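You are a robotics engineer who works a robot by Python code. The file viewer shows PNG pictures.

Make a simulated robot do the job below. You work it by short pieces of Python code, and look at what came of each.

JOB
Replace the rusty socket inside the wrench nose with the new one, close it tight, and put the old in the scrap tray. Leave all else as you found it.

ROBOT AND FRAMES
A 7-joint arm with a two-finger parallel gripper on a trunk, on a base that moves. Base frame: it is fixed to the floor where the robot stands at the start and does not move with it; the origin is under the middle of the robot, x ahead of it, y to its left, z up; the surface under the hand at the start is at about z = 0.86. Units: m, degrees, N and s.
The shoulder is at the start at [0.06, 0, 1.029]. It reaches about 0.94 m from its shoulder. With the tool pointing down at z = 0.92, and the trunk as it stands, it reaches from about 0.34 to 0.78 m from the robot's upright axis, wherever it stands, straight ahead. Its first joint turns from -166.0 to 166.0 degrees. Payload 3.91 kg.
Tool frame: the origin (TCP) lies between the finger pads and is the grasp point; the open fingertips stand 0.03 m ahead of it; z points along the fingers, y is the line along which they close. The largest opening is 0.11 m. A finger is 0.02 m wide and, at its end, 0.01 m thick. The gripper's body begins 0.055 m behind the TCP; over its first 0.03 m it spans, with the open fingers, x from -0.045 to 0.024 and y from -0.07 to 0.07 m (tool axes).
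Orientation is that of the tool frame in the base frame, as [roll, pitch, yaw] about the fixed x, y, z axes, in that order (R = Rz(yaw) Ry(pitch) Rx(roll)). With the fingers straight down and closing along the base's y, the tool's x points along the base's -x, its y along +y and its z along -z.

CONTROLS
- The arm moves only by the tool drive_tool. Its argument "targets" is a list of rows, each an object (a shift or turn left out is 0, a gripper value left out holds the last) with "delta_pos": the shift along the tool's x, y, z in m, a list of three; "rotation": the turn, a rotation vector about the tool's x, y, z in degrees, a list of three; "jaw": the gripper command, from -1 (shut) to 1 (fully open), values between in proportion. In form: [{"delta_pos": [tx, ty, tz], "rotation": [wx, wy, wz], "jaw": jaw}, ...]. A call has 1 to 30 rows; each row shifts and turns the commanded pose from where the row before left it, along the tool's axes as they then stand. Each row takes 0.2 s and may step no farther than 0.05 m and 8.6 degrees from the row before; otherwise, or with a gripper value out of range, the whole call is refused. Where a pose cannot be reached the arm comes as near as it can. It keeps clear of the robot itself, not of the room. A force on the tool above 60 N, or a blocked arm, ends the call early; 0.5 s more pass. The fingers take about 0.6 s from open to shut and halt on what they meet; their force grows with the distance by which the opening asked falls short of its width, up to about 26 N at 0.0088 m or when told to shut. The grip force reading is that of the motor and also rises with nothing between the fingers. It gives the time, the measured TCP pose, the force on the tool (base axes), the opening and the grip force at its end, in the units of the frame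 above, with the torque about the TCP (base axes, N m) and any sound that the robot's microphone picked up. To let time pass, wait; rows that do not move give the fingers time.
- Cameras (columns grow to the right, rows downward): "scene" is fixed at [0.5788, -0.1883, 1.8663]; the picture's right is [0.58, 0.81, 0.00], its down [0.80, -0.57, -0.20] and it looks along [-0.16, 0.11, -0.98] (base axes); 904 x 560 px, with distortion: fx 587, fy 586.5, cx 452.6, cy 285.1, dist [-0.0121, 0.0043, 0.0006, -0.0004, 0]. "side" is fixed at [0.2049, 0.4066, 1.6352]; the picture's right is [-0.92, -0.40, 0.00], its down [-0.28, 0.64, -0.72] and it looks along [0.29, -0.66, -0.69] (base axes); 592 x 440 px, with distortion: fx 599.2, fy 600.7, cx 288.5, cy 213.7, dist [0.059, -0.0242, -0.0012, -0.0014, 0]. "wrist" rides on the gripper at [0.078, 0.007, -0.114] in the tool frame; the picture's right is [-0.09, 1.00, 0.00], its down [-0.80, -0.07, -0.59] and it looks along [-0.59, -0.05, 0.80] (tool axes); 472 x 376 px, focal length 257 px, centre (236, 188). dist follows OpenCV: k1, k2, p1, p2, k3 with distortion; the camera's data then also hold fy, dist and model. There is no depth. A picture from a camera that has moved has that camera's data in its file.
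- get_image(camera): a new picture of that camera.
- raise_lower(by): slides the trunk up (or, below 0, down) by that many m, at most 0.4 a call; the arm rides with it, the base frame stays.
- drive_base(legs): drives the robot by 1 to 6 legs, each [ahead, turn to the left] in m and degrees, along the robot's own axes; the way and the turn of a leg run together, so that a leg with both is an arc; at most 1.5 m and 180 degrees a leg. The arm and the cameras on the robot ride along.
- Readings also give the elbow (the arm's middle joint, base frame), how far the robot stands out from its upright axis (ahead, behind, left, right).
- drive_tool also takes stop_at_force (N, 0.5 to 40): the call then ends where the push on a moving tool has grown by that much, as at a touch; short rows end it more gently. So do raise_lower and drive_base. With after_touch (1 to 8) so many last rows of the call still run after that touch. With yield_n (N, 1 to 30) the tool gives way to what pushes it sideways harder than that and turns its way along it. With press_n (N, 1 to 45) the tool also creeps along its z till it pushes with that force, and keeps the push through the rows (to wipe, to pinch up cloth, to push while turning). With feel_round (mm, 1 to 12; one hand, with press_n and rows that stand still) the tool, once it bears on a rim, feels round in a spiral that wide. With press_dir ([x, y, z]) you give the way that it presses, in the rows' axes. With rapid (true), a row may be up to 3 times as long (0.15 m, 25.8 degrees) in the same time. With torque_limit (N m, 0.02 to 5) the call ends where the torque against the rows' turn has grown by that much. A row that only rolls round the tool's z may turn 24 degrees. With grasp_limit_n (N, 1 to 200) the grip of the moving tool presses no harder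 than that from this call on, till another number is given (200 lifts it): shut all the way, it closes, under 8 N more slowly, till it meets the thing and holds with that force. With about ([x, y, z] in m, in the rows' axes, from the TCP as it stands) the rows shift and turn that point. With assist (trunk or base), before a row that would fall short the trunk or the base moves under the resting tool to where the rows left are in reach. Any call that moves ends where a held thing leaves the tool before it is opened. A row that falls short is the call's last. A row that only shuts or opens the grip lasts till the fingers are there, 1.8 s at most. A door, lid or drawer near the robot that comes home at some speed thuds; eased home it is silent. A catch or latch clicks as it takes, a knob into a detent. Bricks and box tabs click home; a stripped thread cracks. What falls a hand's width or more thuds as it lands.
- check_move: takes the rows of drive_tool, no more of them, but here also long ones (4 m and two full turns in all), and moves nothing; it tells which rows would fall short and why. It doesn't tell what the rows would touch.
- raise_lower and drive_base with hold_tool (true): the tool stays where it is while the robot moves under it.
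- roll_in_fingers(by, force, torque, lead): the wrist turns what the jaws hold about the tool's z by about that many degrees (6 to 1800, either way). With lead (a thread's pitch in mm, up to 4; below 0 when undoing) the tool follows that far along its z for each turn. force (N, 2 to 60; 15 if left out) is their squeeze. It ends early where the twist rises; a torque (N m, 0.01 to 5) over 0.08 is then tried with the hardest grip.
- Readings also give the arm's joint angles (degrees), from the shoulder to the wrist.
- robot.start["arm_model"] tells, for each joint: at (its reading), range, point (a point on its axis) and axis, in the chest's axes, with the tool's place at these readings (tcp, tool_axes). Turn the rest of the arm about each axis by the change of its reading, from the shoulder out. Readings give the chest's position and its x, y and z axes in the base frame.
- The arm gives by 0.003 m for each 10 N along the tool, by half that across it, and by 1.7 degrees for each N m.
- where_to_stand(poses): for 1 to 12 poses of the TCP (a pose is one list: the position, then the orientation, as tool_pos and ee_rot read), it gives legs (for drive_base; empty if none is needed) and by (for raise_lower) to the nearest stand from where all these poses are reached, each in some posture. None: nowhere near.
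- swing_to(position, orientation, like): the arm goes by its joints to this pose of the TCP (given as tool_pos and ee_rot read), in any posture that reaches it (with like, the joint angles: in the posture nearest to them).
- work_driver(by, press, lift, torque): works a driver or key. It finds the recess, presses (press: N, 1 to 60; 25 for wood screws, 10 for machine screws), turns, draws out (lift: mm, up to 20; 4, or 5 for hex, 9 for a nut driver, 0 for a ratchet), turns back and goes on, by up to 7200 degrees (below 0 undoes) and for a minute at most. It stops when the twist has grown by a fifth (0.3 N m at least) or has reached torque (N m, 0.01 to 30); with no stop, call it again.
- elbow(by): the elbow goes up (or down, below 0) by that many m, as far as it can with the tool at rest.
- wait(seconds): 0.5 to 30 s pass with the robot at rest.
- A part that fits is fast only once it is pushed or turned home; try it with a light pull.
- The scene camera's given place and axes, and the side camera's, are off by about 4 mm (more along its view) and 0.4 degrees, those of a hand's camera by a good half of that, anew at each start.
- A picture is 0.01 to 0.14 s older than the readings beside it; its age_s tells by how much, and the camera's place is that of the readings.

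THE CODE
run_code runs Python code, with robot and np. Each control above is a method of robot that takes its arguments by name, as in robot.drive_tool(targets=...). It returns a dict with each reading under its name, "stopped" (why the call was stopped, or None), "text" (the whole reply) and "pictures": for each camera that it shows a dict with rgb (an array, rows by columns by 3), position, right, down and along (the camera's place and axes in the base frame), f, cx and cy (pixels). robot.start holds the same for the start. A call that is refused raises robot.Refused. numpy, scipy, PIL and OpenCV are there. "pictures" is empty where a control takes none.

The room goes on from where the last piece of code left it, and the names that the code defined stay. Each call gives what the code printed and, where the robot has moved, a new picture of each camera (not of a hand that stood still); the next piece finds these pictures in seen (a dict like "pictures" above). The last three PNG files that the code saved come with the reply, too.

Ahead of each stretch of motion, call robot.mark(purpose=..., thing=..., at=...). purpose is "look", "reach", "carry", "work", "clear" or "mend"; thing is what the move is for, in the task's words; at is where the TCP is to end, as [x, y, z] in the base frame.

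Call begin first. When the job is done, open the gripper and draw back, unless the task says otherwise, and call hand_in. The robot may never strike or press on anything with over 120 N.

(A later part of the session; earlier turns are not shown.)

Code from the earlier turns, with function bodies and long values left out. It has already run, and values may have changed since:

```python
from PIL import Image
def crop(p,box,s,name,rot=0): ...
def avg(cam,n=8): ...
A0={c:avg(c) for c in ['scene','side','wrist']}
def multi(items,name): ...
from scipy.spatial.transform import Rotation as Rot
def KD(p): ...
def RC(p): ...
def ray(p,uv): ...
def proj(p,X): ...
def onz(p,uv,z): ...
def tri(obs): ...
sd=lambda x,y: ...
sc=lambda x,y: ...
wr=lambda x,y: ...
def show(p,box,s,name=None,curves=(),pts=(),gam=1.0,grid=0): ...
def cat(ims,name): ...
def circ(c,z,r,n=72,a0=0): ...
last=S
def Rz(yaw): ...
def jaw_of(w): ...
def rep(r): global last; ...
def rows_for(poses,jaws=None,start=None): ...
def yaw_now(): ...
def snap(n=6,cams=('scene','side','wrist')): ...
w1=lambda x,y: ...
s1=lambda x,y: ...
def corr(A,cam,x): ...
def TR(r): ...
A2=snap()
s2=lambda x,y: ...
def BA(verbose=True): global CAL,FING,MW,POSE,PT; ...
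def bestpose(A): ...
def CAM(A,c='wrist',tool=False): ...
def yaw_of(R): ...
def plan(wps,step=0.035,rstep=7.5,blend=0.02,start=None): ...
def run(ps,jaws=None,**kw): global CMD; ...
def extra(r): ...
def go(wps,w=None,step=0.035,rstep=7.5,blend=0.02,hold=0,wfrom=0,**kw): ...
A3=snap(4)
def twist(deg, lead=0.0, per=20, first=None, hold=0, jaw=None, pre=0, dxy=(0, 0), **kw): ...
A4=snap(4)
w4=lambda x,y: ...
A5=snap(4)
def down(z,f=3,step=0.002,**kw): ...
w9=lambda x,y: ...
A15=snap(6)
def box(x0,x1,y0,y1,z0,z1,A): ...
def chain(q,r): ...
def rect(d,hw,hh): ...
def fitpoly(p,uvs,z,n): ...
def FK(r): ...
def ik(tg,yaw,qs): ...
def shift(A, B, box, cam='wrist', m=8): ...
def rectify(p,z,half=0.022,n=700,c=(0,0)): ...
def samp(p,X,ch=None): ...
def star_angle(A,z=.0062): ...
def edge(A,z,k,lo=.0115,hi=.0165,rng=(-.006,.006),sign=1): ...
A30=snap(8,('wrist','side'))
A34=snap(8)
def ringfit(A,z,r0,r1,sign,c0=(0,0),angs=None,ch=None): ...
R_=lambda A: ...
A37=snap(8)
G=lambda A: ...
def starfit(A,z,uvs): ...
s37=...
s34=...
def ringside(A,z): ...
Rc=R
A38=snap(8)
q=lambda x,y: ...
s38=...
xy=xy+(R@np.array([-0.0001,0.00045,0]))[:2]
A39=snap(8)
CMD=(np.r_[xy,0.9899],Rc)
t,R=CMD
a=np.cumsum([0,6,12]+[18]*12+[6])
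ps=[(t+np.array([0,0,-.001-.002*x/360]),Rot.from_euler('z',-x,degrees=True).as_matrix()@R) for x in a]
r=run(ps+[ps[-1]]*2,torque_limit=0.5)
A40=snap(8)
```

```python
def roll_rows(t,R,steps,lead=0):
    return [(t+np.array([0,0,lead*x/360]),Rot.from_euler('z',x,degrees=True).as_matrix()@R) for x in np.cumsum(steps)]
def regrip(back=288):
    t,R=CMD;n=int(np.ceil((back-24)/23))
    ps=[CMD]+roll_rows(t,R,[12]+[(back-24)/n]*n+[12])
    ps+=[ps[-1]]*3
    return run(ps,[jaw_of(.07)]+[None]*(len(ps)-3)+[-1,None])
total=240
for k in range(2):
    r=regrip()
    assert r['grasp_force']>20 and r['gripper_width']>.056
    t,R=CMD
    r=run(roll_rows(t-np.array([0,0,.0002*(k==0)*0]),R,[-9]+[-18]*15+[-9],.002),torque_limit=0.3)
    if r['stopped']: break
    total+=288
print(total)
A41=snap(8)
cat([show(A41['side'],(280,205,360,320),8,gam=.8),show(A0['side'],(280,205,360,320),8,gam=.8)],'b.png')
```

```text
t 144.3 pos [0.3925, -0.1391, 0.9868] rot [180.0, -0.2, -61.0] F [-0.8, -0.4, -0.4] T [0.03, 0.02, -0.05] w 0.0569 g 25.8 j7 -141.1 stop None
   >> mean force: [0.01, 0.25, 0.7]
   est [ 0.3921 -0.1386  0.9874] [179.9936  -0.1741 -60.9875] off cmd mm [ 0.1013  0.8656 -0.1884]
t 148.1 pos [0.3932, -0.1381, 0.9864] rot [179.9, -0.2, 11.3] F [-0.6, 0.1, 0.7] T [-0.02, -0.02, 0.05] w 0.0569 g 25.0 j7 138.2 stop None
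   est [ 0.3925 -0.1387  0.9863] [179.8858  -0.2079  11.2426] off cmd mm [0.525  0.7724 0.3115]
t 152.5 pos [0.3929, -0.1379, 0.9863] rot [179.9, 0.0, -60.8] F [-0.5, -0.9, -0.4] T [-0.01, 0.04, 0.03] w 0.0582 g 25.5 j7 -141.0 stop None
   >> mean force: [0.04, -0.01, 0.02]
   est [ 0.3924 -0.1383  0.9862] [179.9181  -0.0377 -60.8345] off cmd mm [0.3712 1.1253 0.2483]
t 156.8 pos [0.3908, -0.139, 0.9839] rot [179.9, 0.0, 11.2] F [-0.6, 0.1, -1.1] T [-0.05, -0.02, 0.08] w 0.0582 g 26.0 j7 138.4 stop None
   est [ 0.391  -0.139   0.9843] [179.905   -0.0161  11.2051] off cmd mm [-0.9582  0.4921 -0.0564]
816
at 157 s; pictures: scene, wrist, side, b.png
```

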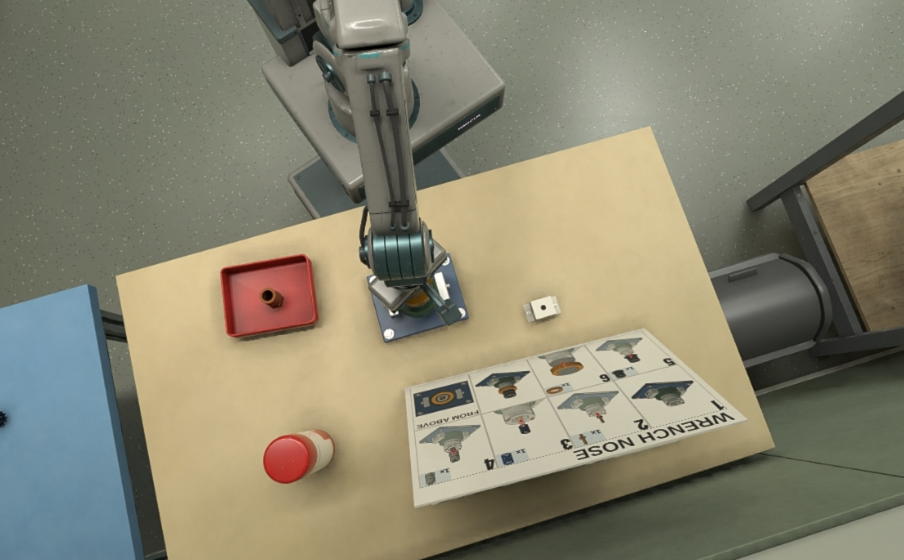

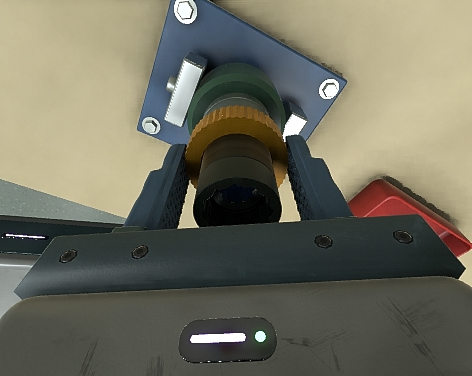

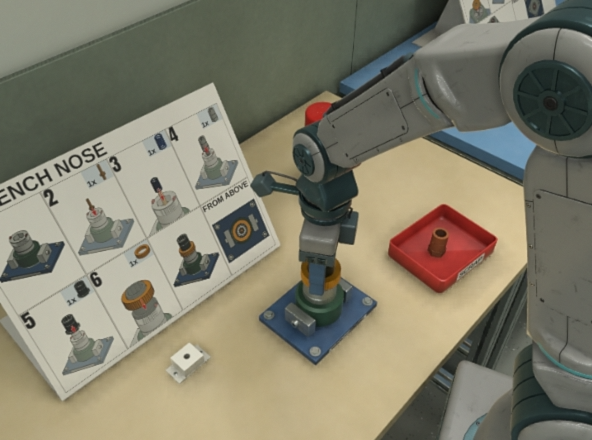

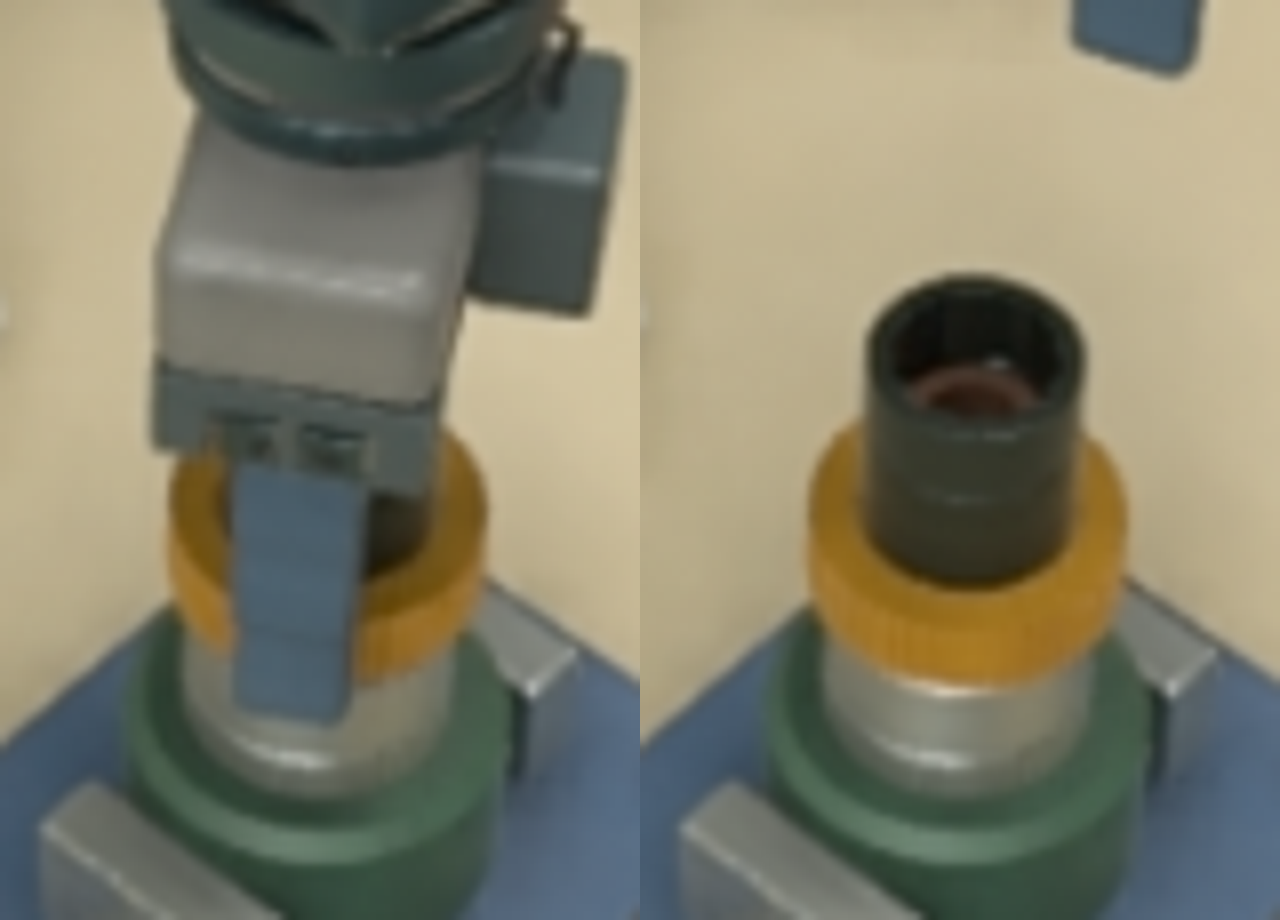

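```python
r=regrip()
t,R=CMD;t4,R4=CMD
r=run(roll_rows(t,R,[-8]+[-10]*28,.002),torque_limit=0.45)
print('turned',(yaw_of(R4)-yaw_of(TR(r)[1]))%360)
A42=snap(8)
cat([show(A42['side'],(280,205,360,320),8,gam=.8),show(A0['side'],(280,205,360,320),8,gam=.8)],'b.png')
cat([show(A42['wrist'],(175,75,300,230),5.5,gam=.7),show(A3['wrist'],(175,75,300,230),5.5,gam=.7)],'a.png')
```

```text
t 161.4 pos [0.3912, -0.1388, 0.9854] rot [179.8, -0.1, -60.7] F [1.5, 2.1, 1.4] T [-0.03, -0.04, -0.02] w 0.0577 g 25.7 j7 -141.0 stop None
   >> mean force: [0.96, 1.28, 0.07]
   est [ 0.3913 -0.1391  0.9855] [179.7982  -0.0844 -60.6776] off cmd mm [-0.6509  0.3906  1.1025]
t 168.0 pos [0.3926, -0.1388, 0.9834] rot [-180.0, 0.0, 12.1] F [0.5, 0.1, 0.3] T [0.46, 0.01, -0.09] w 0.0564 g 22.7 j7 136.3 stop stopped in row 29: the torque grew by the amount asked; the commanded pose is now the measured one
   >> stopped in row 29: the torque grew by the amount asked; the commanded pose is now the measured one
   est [ 0.3925 -0.1388  0.9836] [179.9859  -0.0265  12.1518] off cmd mm [0. 0. 0.]
turned 286.8481792972957
at 168 s; pictures: scene, wrist, side, b.png, a.png
```

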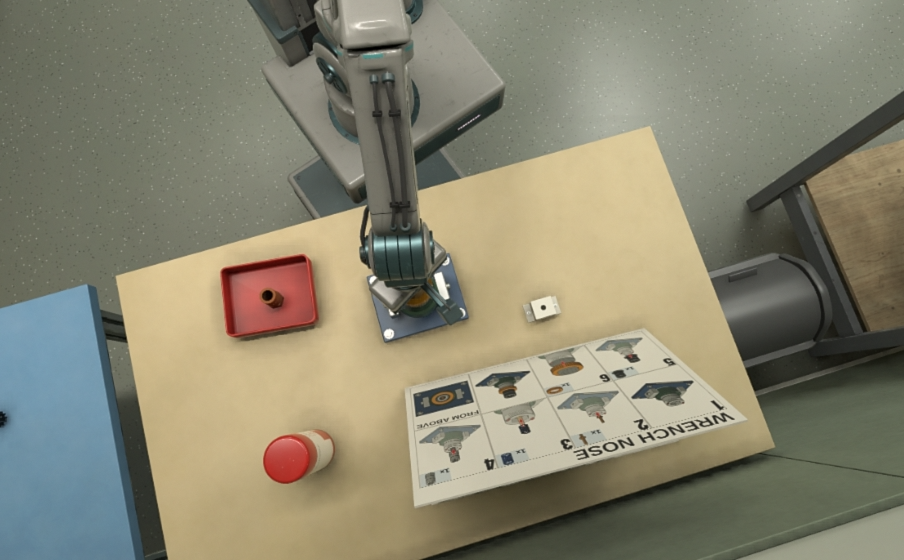

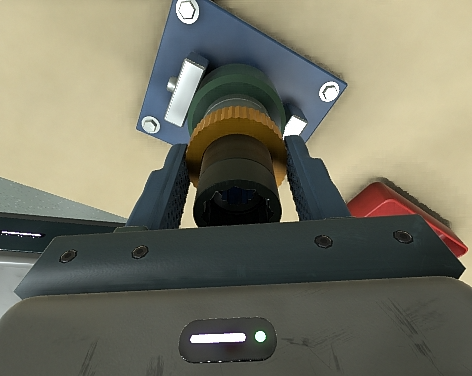

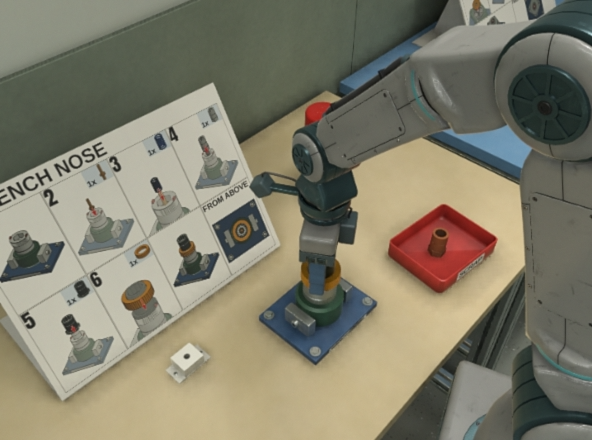

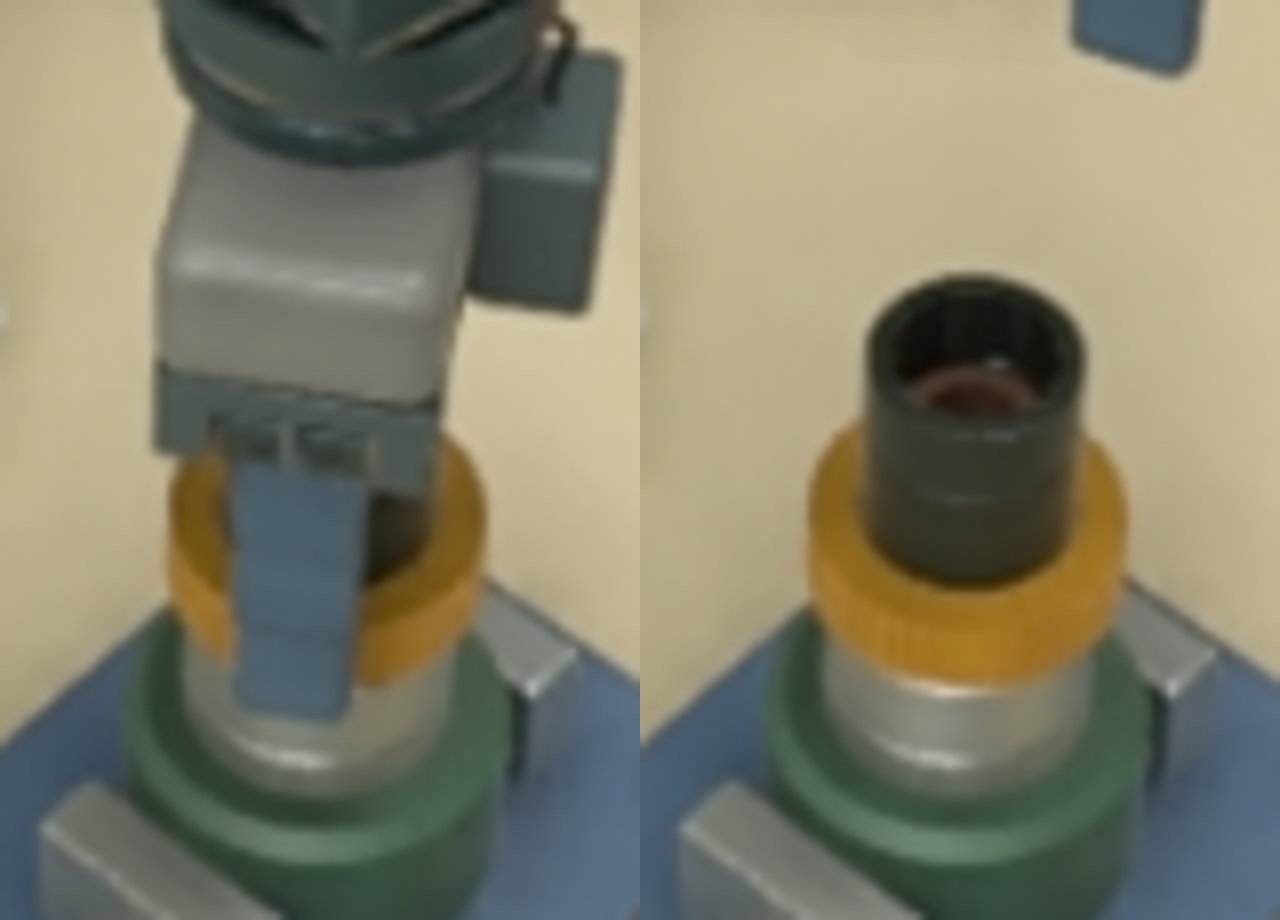

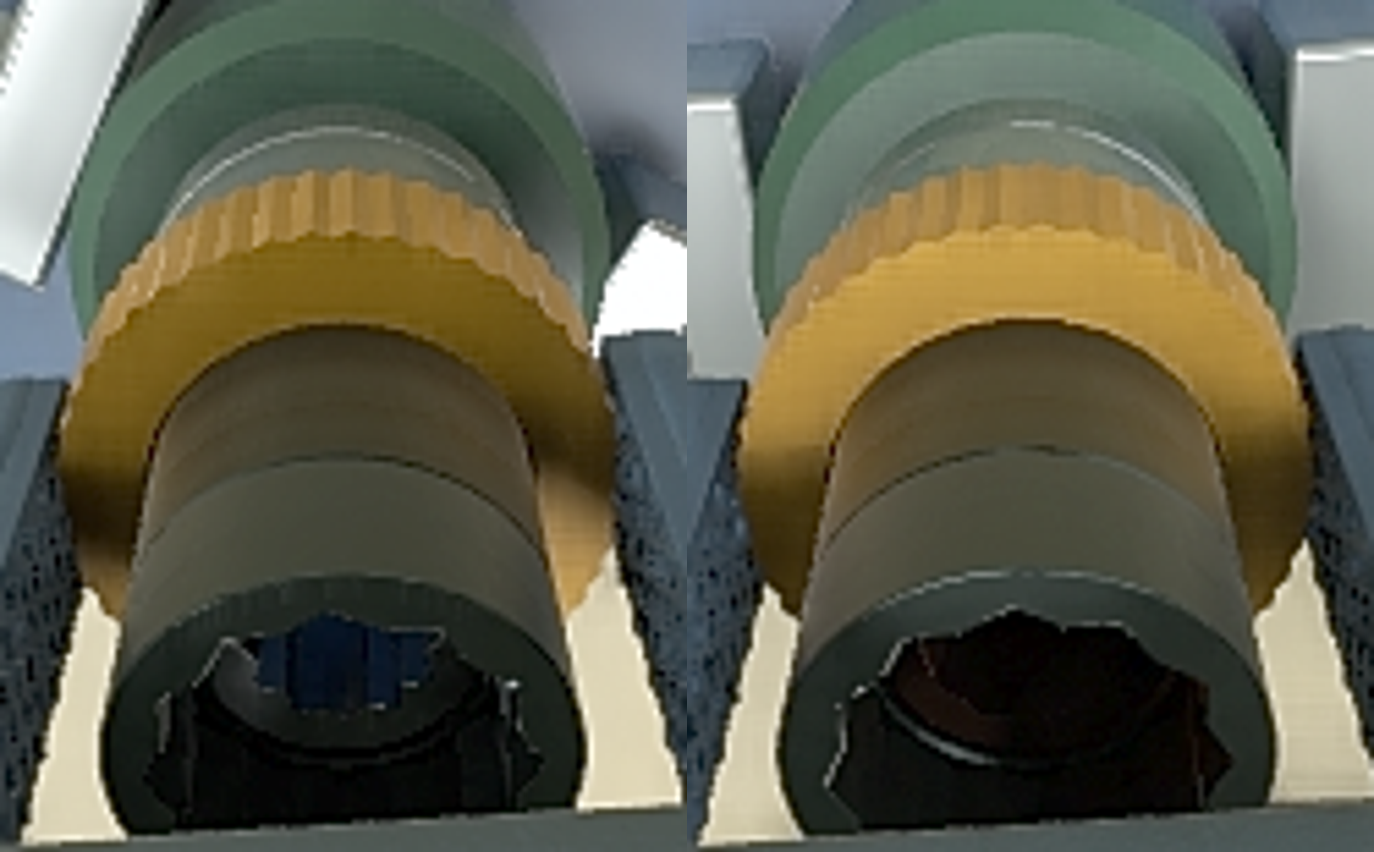

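```python
t,R=CMD
ps=roll_rows(t,R,[-1.5]*8,0)
r=run(ps,torque_limit=1.0)
print('turned',(yaw_of(R)-yaw_of(TR(r)[1]))%360)
A43=snap(8)
cat([show(A43['wrist'],(175,75,300,230),5.5,gam=.7),show(A42['wrist'],(175,75,300,230),5.5,gam=.7)],'a.png')
cat([show(A43['side'],(280,235,360,320),8,gam=.8),show(A42['side'],(280,235,360,320),8,gam=.8)],'b.png')
```

```text
t 171.1 pos [0.3928, -0.1389, 0.9833] rot [179.9, 0.0, 1.5] F [0.4, 0.3, 3.4] T [0.0, 0.03, 0.43] w 0.0579 g 26.2 j7 146.6 stop None
   est [ 0.3926 -0.139   0.9833] [179.9051   0.004    1.4338] off cmd mm [ 0.0696 -0.2421 -0.3118]
turned 10.71805073299017
at 171 s; pictures: scene, wrist, side, a.png, b.png
```

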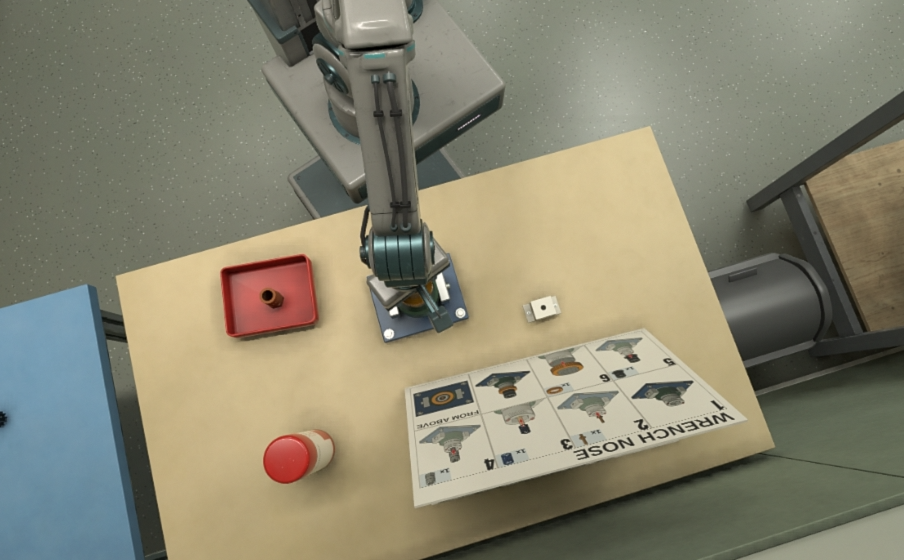

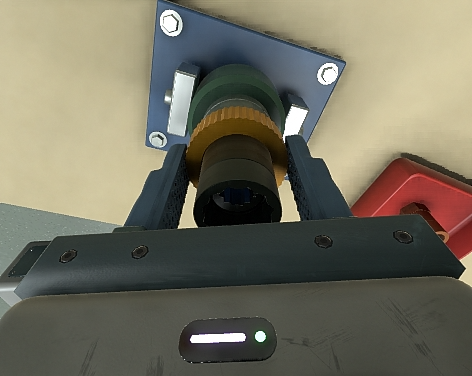

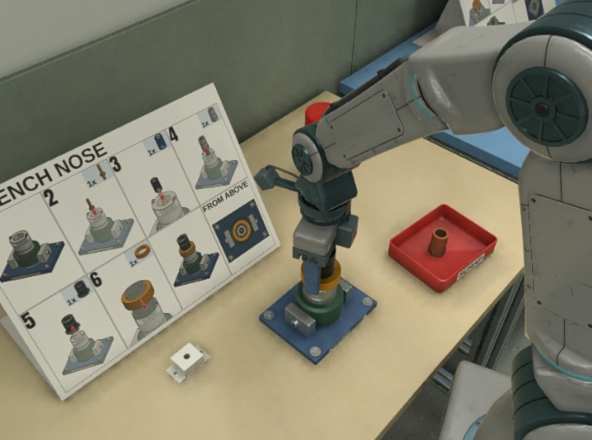

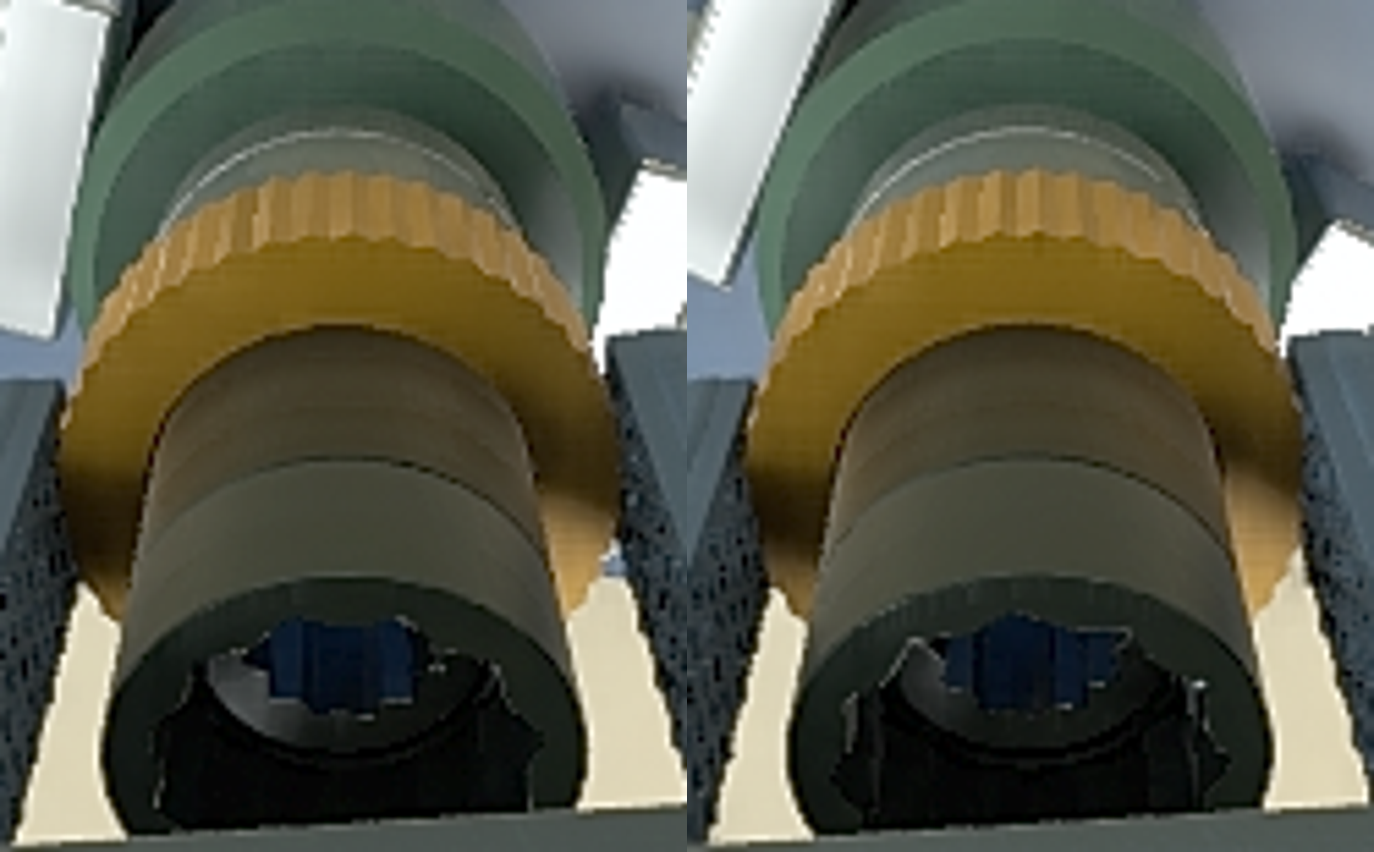

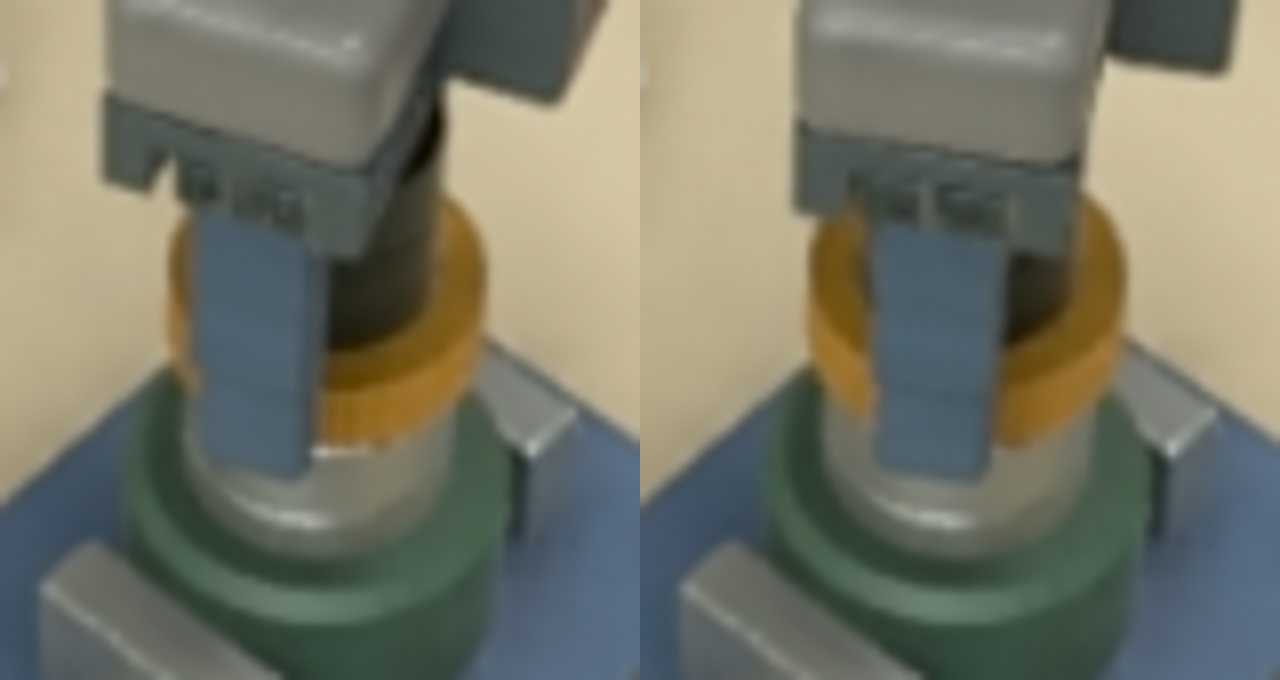

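```python
def ribs(A,z=.0125,N=None):
    p=CAM(A,tool=True);c,_=ringfit(A,z,.018,.023,1,angs=np.arange(-80,81,3),ch=R_(A))
    a=np.radians(np.arange(-45,45,.25));zz=z+.0165;rr=np.linspace(.0275,.0315,41)
    g=p['rgb'].astype(float);ch=g[...,0]-g[...,2]
    v=samp(p,np.array([[c[0]/1e3+r*np.cos(t),c[1]/1e3+r*np.sin(t),zz] for t in a for r in rr]),ch).reshape(len(a),-1)
    lo,hi=np.median(v[:,-4:]),np.median(v[:,:4])
    e=np.clip((v-lo)/(hi-lo),0.2,.7).sum(1);e=e-np.polyval(np.polyfit(a,e,4),a);w=np.hanning(len(a))
    amp={n:(e*w*np.exp(1j*n*a)).sum() for n in range(36,64)};nb=max(amp,key=lambda n:abs(amp[n]));n=N or nb
    ph=np.degrees(np.angle(amp[n]))/n;y=yaw_of(bestpose(A)[1])
    return nb,'tool phase',round(ph%(360/n),2),'yaw',round(y,1),'world phase',round((y-ph)%(360/n),2),round(abs(amp[n]),1)
for n,A in (('2',A2),('3',A3),('4',A4),('39',A39),('40',A40),('41',A41),('42',A42),('43',A43)): print(n,ribs(A,N=48))
Image.fromarray(np.vstack([rectify(CAM(A,tool=True),.0125,.04,1100)[:330] for A in (A3,A42,A43)])).save('a.png')
```

```text
2 (49, 'tool phase', np.float64(0.98), 'yaw', np.float64(161.0), 'world phase', np.float64(2.53), np.float64(89.8))
3 (49, 'tool phase', np.float64(0.68), 'yaw', np.float64(161.1), 'world phase', np.float64(2.88), np.float64(87.2))
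4 (49, 'tool phase', np.float64(0.94), 'yaw', np.float64(251.3), 'world phase', np.float64(2.85), np.float64(87.5))
39 (49, 'tool phase', np.float64(0.43), 'yaw', np.float64(250.9), 'world phase', np.float64(2.96), np.float64(78.5))
40 (48, 'tool phase', np.float64(7.37), 'yaw', np.float64(10.9), 'world phase', np.float64(3.56), np.float64(80.8))
41 (49, 'tool phase', np.float64(4.92), 'yaw', np.float64(11.2), 'world phase', np.float64(6.27), np.float64(81.0))
42 (49, 'tool phase', np.float64(6.97), 'yaw', np.float64(12.2), 'world phase', np.float64(5.2), np.float64(80.9))
43 (48, 'tool phase', np.float64(7.01), 'yaw', np.float64(1.5), 'world phase', np.float64(1.94), np.float64(83.4))
at 171 s; pictures: a.png
```

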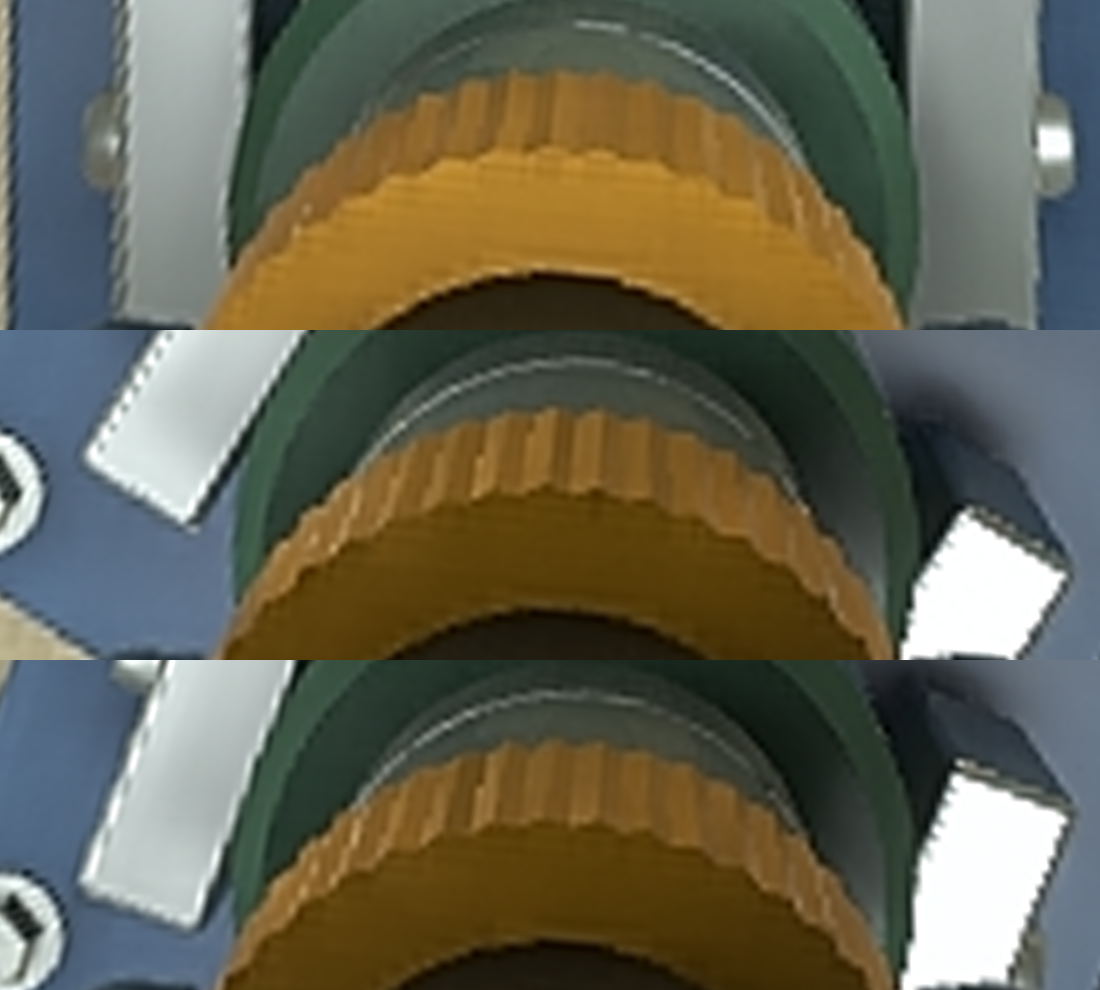

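```python
t,R=CMD;y0=yaw_of(TR(last)[1])
r=run(roll_rows(t,R,[-1.6]*7,0),torque_limit=0.7)
print('turned',(y0-yaw_of(TR(r)[1]))%360)
A44=snap(8)
print(ribs(A44,N=48))
Image.fromarray(np.vstack([rectify(CAM(A,tool=True),.0125,.04,1100)[:330] for A in (A43,A44)])).save('a.png')
```

```text
t 172.8 pos [0.3919, -0.1389, 0.9823] rot [180.0, 0.0, -9.8] F [-0.1, -0.5, -0.2] T [-0.04, 0.04, 0.38] w 0.0582 g 26.2 j7 157.2 stop None
   est [ 0.392  -0.1388  0.9827] [179.9539  -0.094   -9.7809] off cmd mm [-0.499   0.0522 -0.9294]
turned 11.214661654863846
(47, 'tool phase', np.float64(3.72), 'yaw', np.float64(350.2), 'world phase', np.float64(1.48), np.float64(85.0))
at 173 s; pictures: scene, wrist, side, a.png
```

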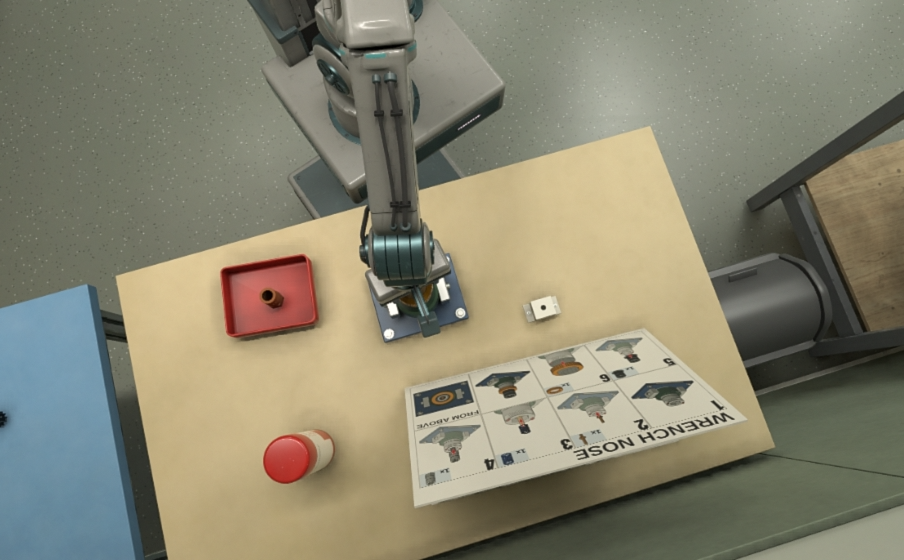

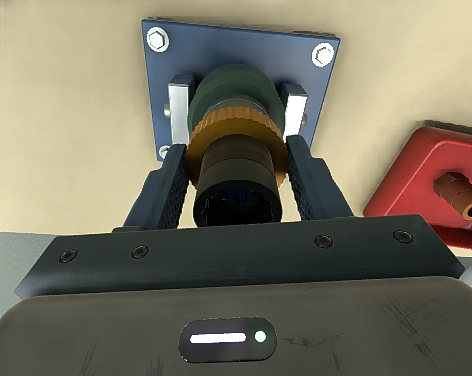

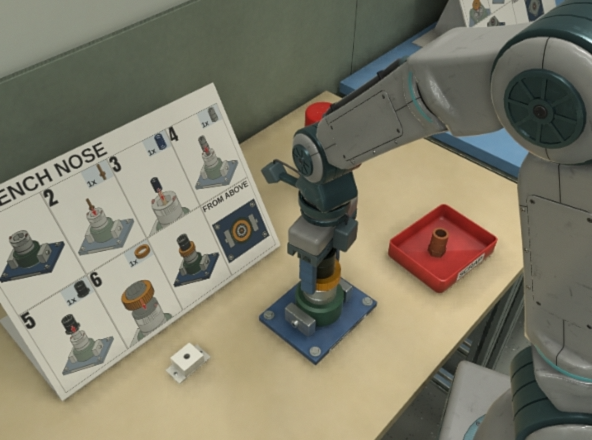

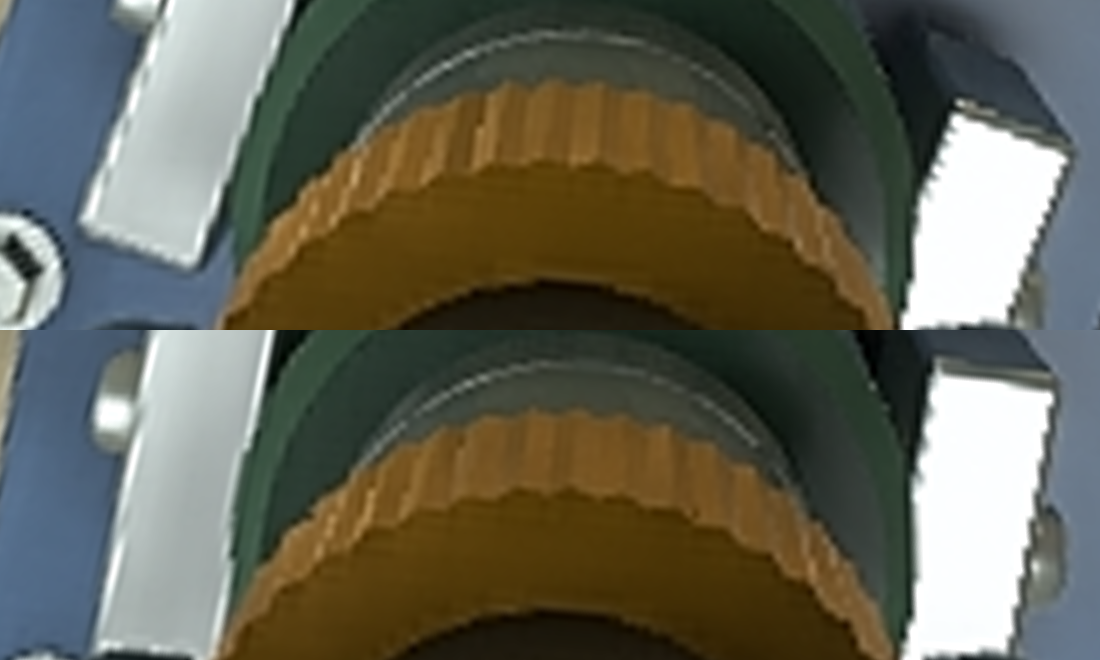

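```python
robot.mark(purpose='clear',thing='wrench nose',at=[0.355,-0.19,1.14])
r=run([CMD],[jaw_of(.085)])
t,R=CMD
r=go([((t[0],t[1],1.08),None),((0.355,-0.19,1.14),None)],step=.035,blend=.025)
A45=snap(10)
print('ring',shift(A45,A0,(299,272,343,293),'side'),'top',shift(A45,A0,(305,236,339,250),'side'))
for nm,b in [('can',(260,425,338,487)),('block',(520,292,565,326)),('board',(410,345,700,470)),('tray',(217,315,322,342)),('plate',(380,305,472,345))]: print(nm,shift(A45,A0,b,'scene'))
cat([show(A45['side'],(280,225,360,330),8,gam=.8),show(A0['side'],(280,225,360,330),8,gam=.8)],'a.png')
cat([show(A45['scene'],(375,250,455,330),8,gam=.8),show(A45['side'],(385,195,505,300),6,gam=.8)],'b.png')
```

```text
t 173.3 pos [0.3918, -0.1388, 0.9822] rot [179.9, -0.1, -10.3] F [-0.4, -1.1, 1.0] T [-0.01, 0.01, 0.0] w 0.0853 g 0.1 j7 157.6 stop None
   >> mean force: [0.62, -0.51, -0.13]
   est [ 0.3916 -0.1385  0.9822] [179.921   -0.0668 -10.2725] off cmd mm [-0.8939  0.3238 -1.4317]
t 175.1 pos [0.3557, -0.1914, 1.1388] rot [-180.0, -0.2, -10.4] F [0.4, -0.4, 0.3] T [0.02, 0.02, -0.03] w 0.0853 g 0.1 j7 161.9 stop None
   est [ 0.3552 -0.191   1.1388] [179.9646  -0.1615 -10.3679] off cmd mm [ 0.2485 -0.9871 -1.1803]
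ring (0.125, 0.0, 1.0) top (0.25, 0.0, 1.0)
can (0.0, 0.0, 1.0)
block (0.0, 0.0, 1.0)
board (0.0, 0.0, 1.0)
tray (0.0, 0.0, 1.0)
plate (0.0, 0.0, 0.99)
at 175 s; pictures: scene, wrist, side, a.png, b.png
```

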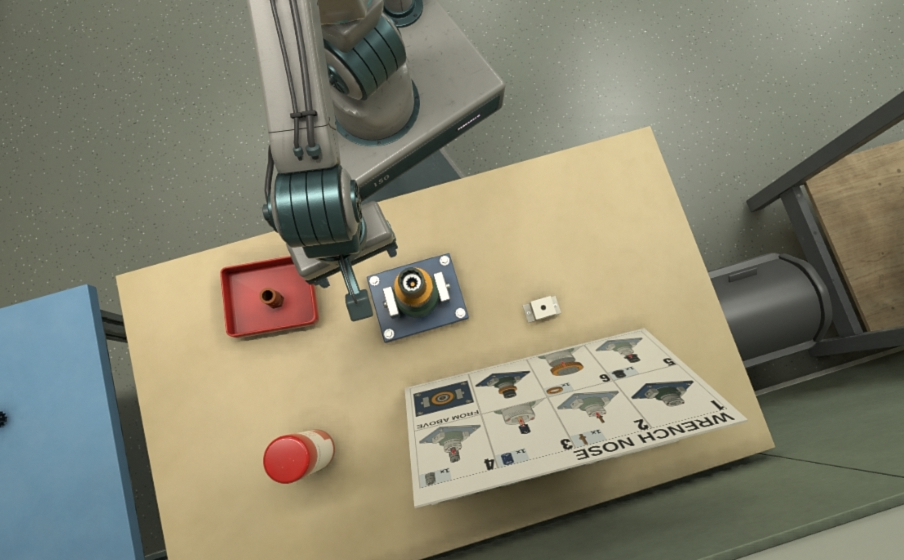

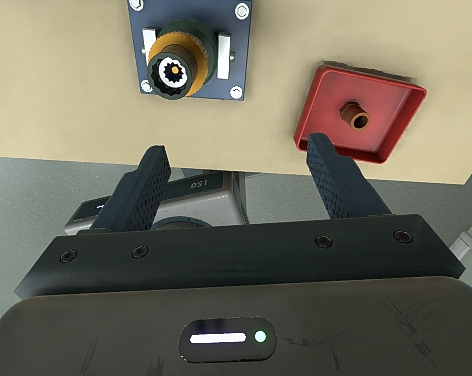

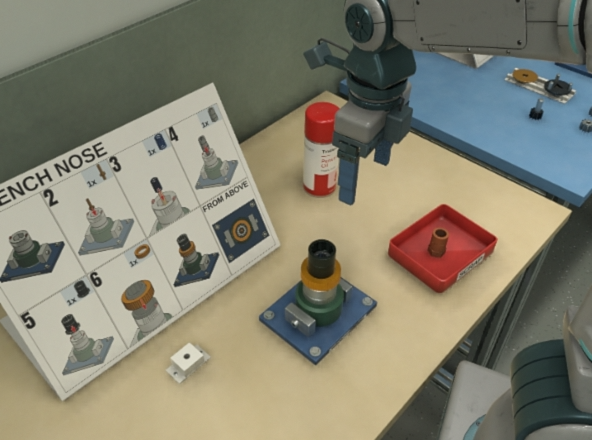

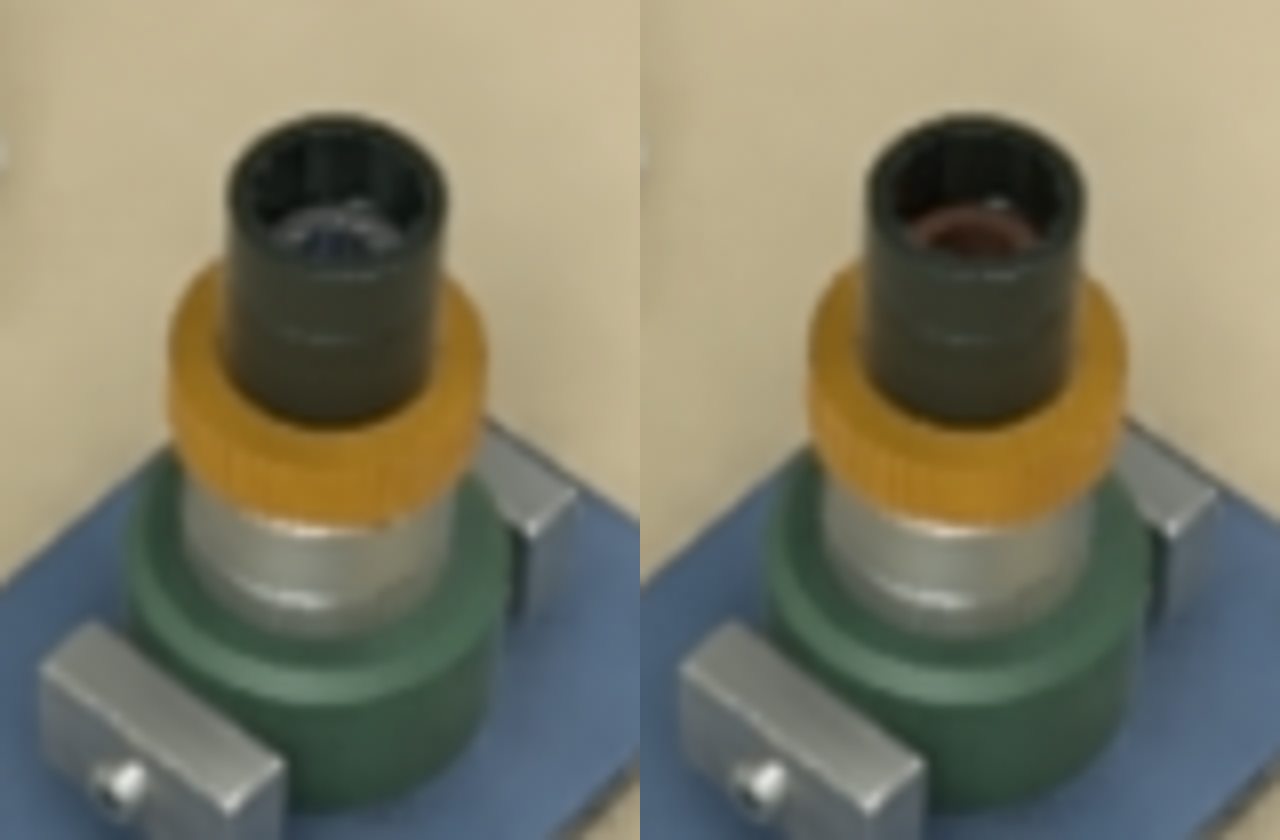

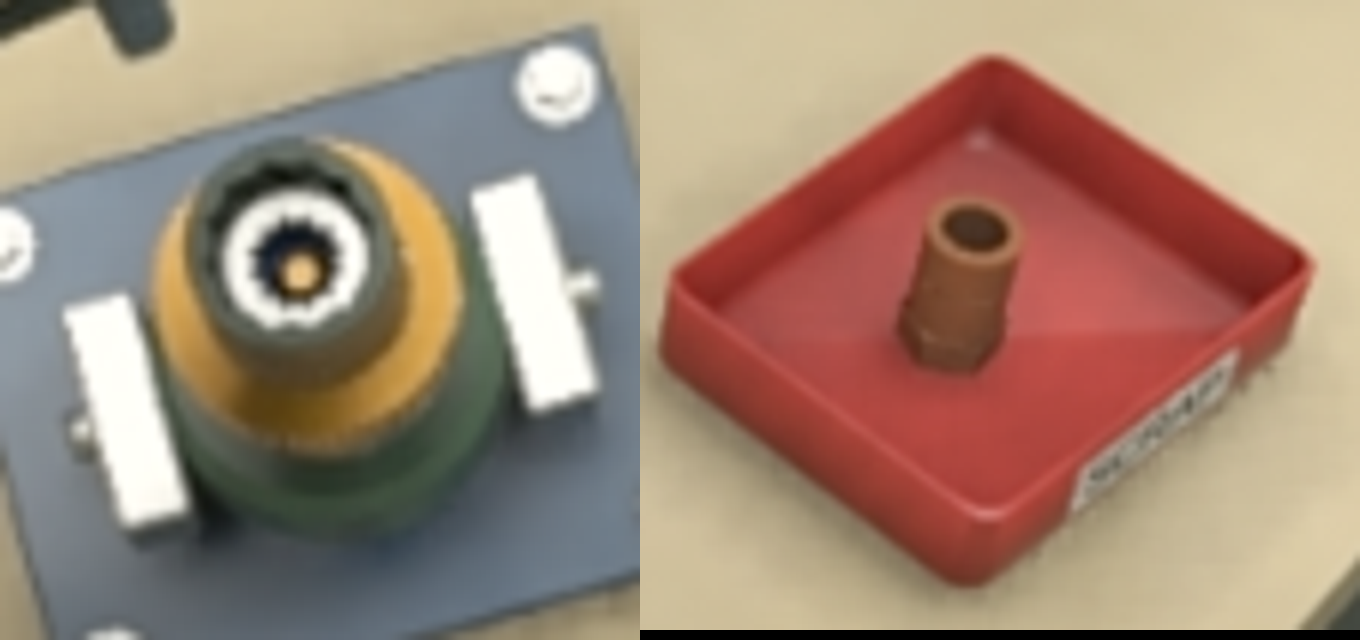

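Request:
hand_in()

```text
Handed in.
```

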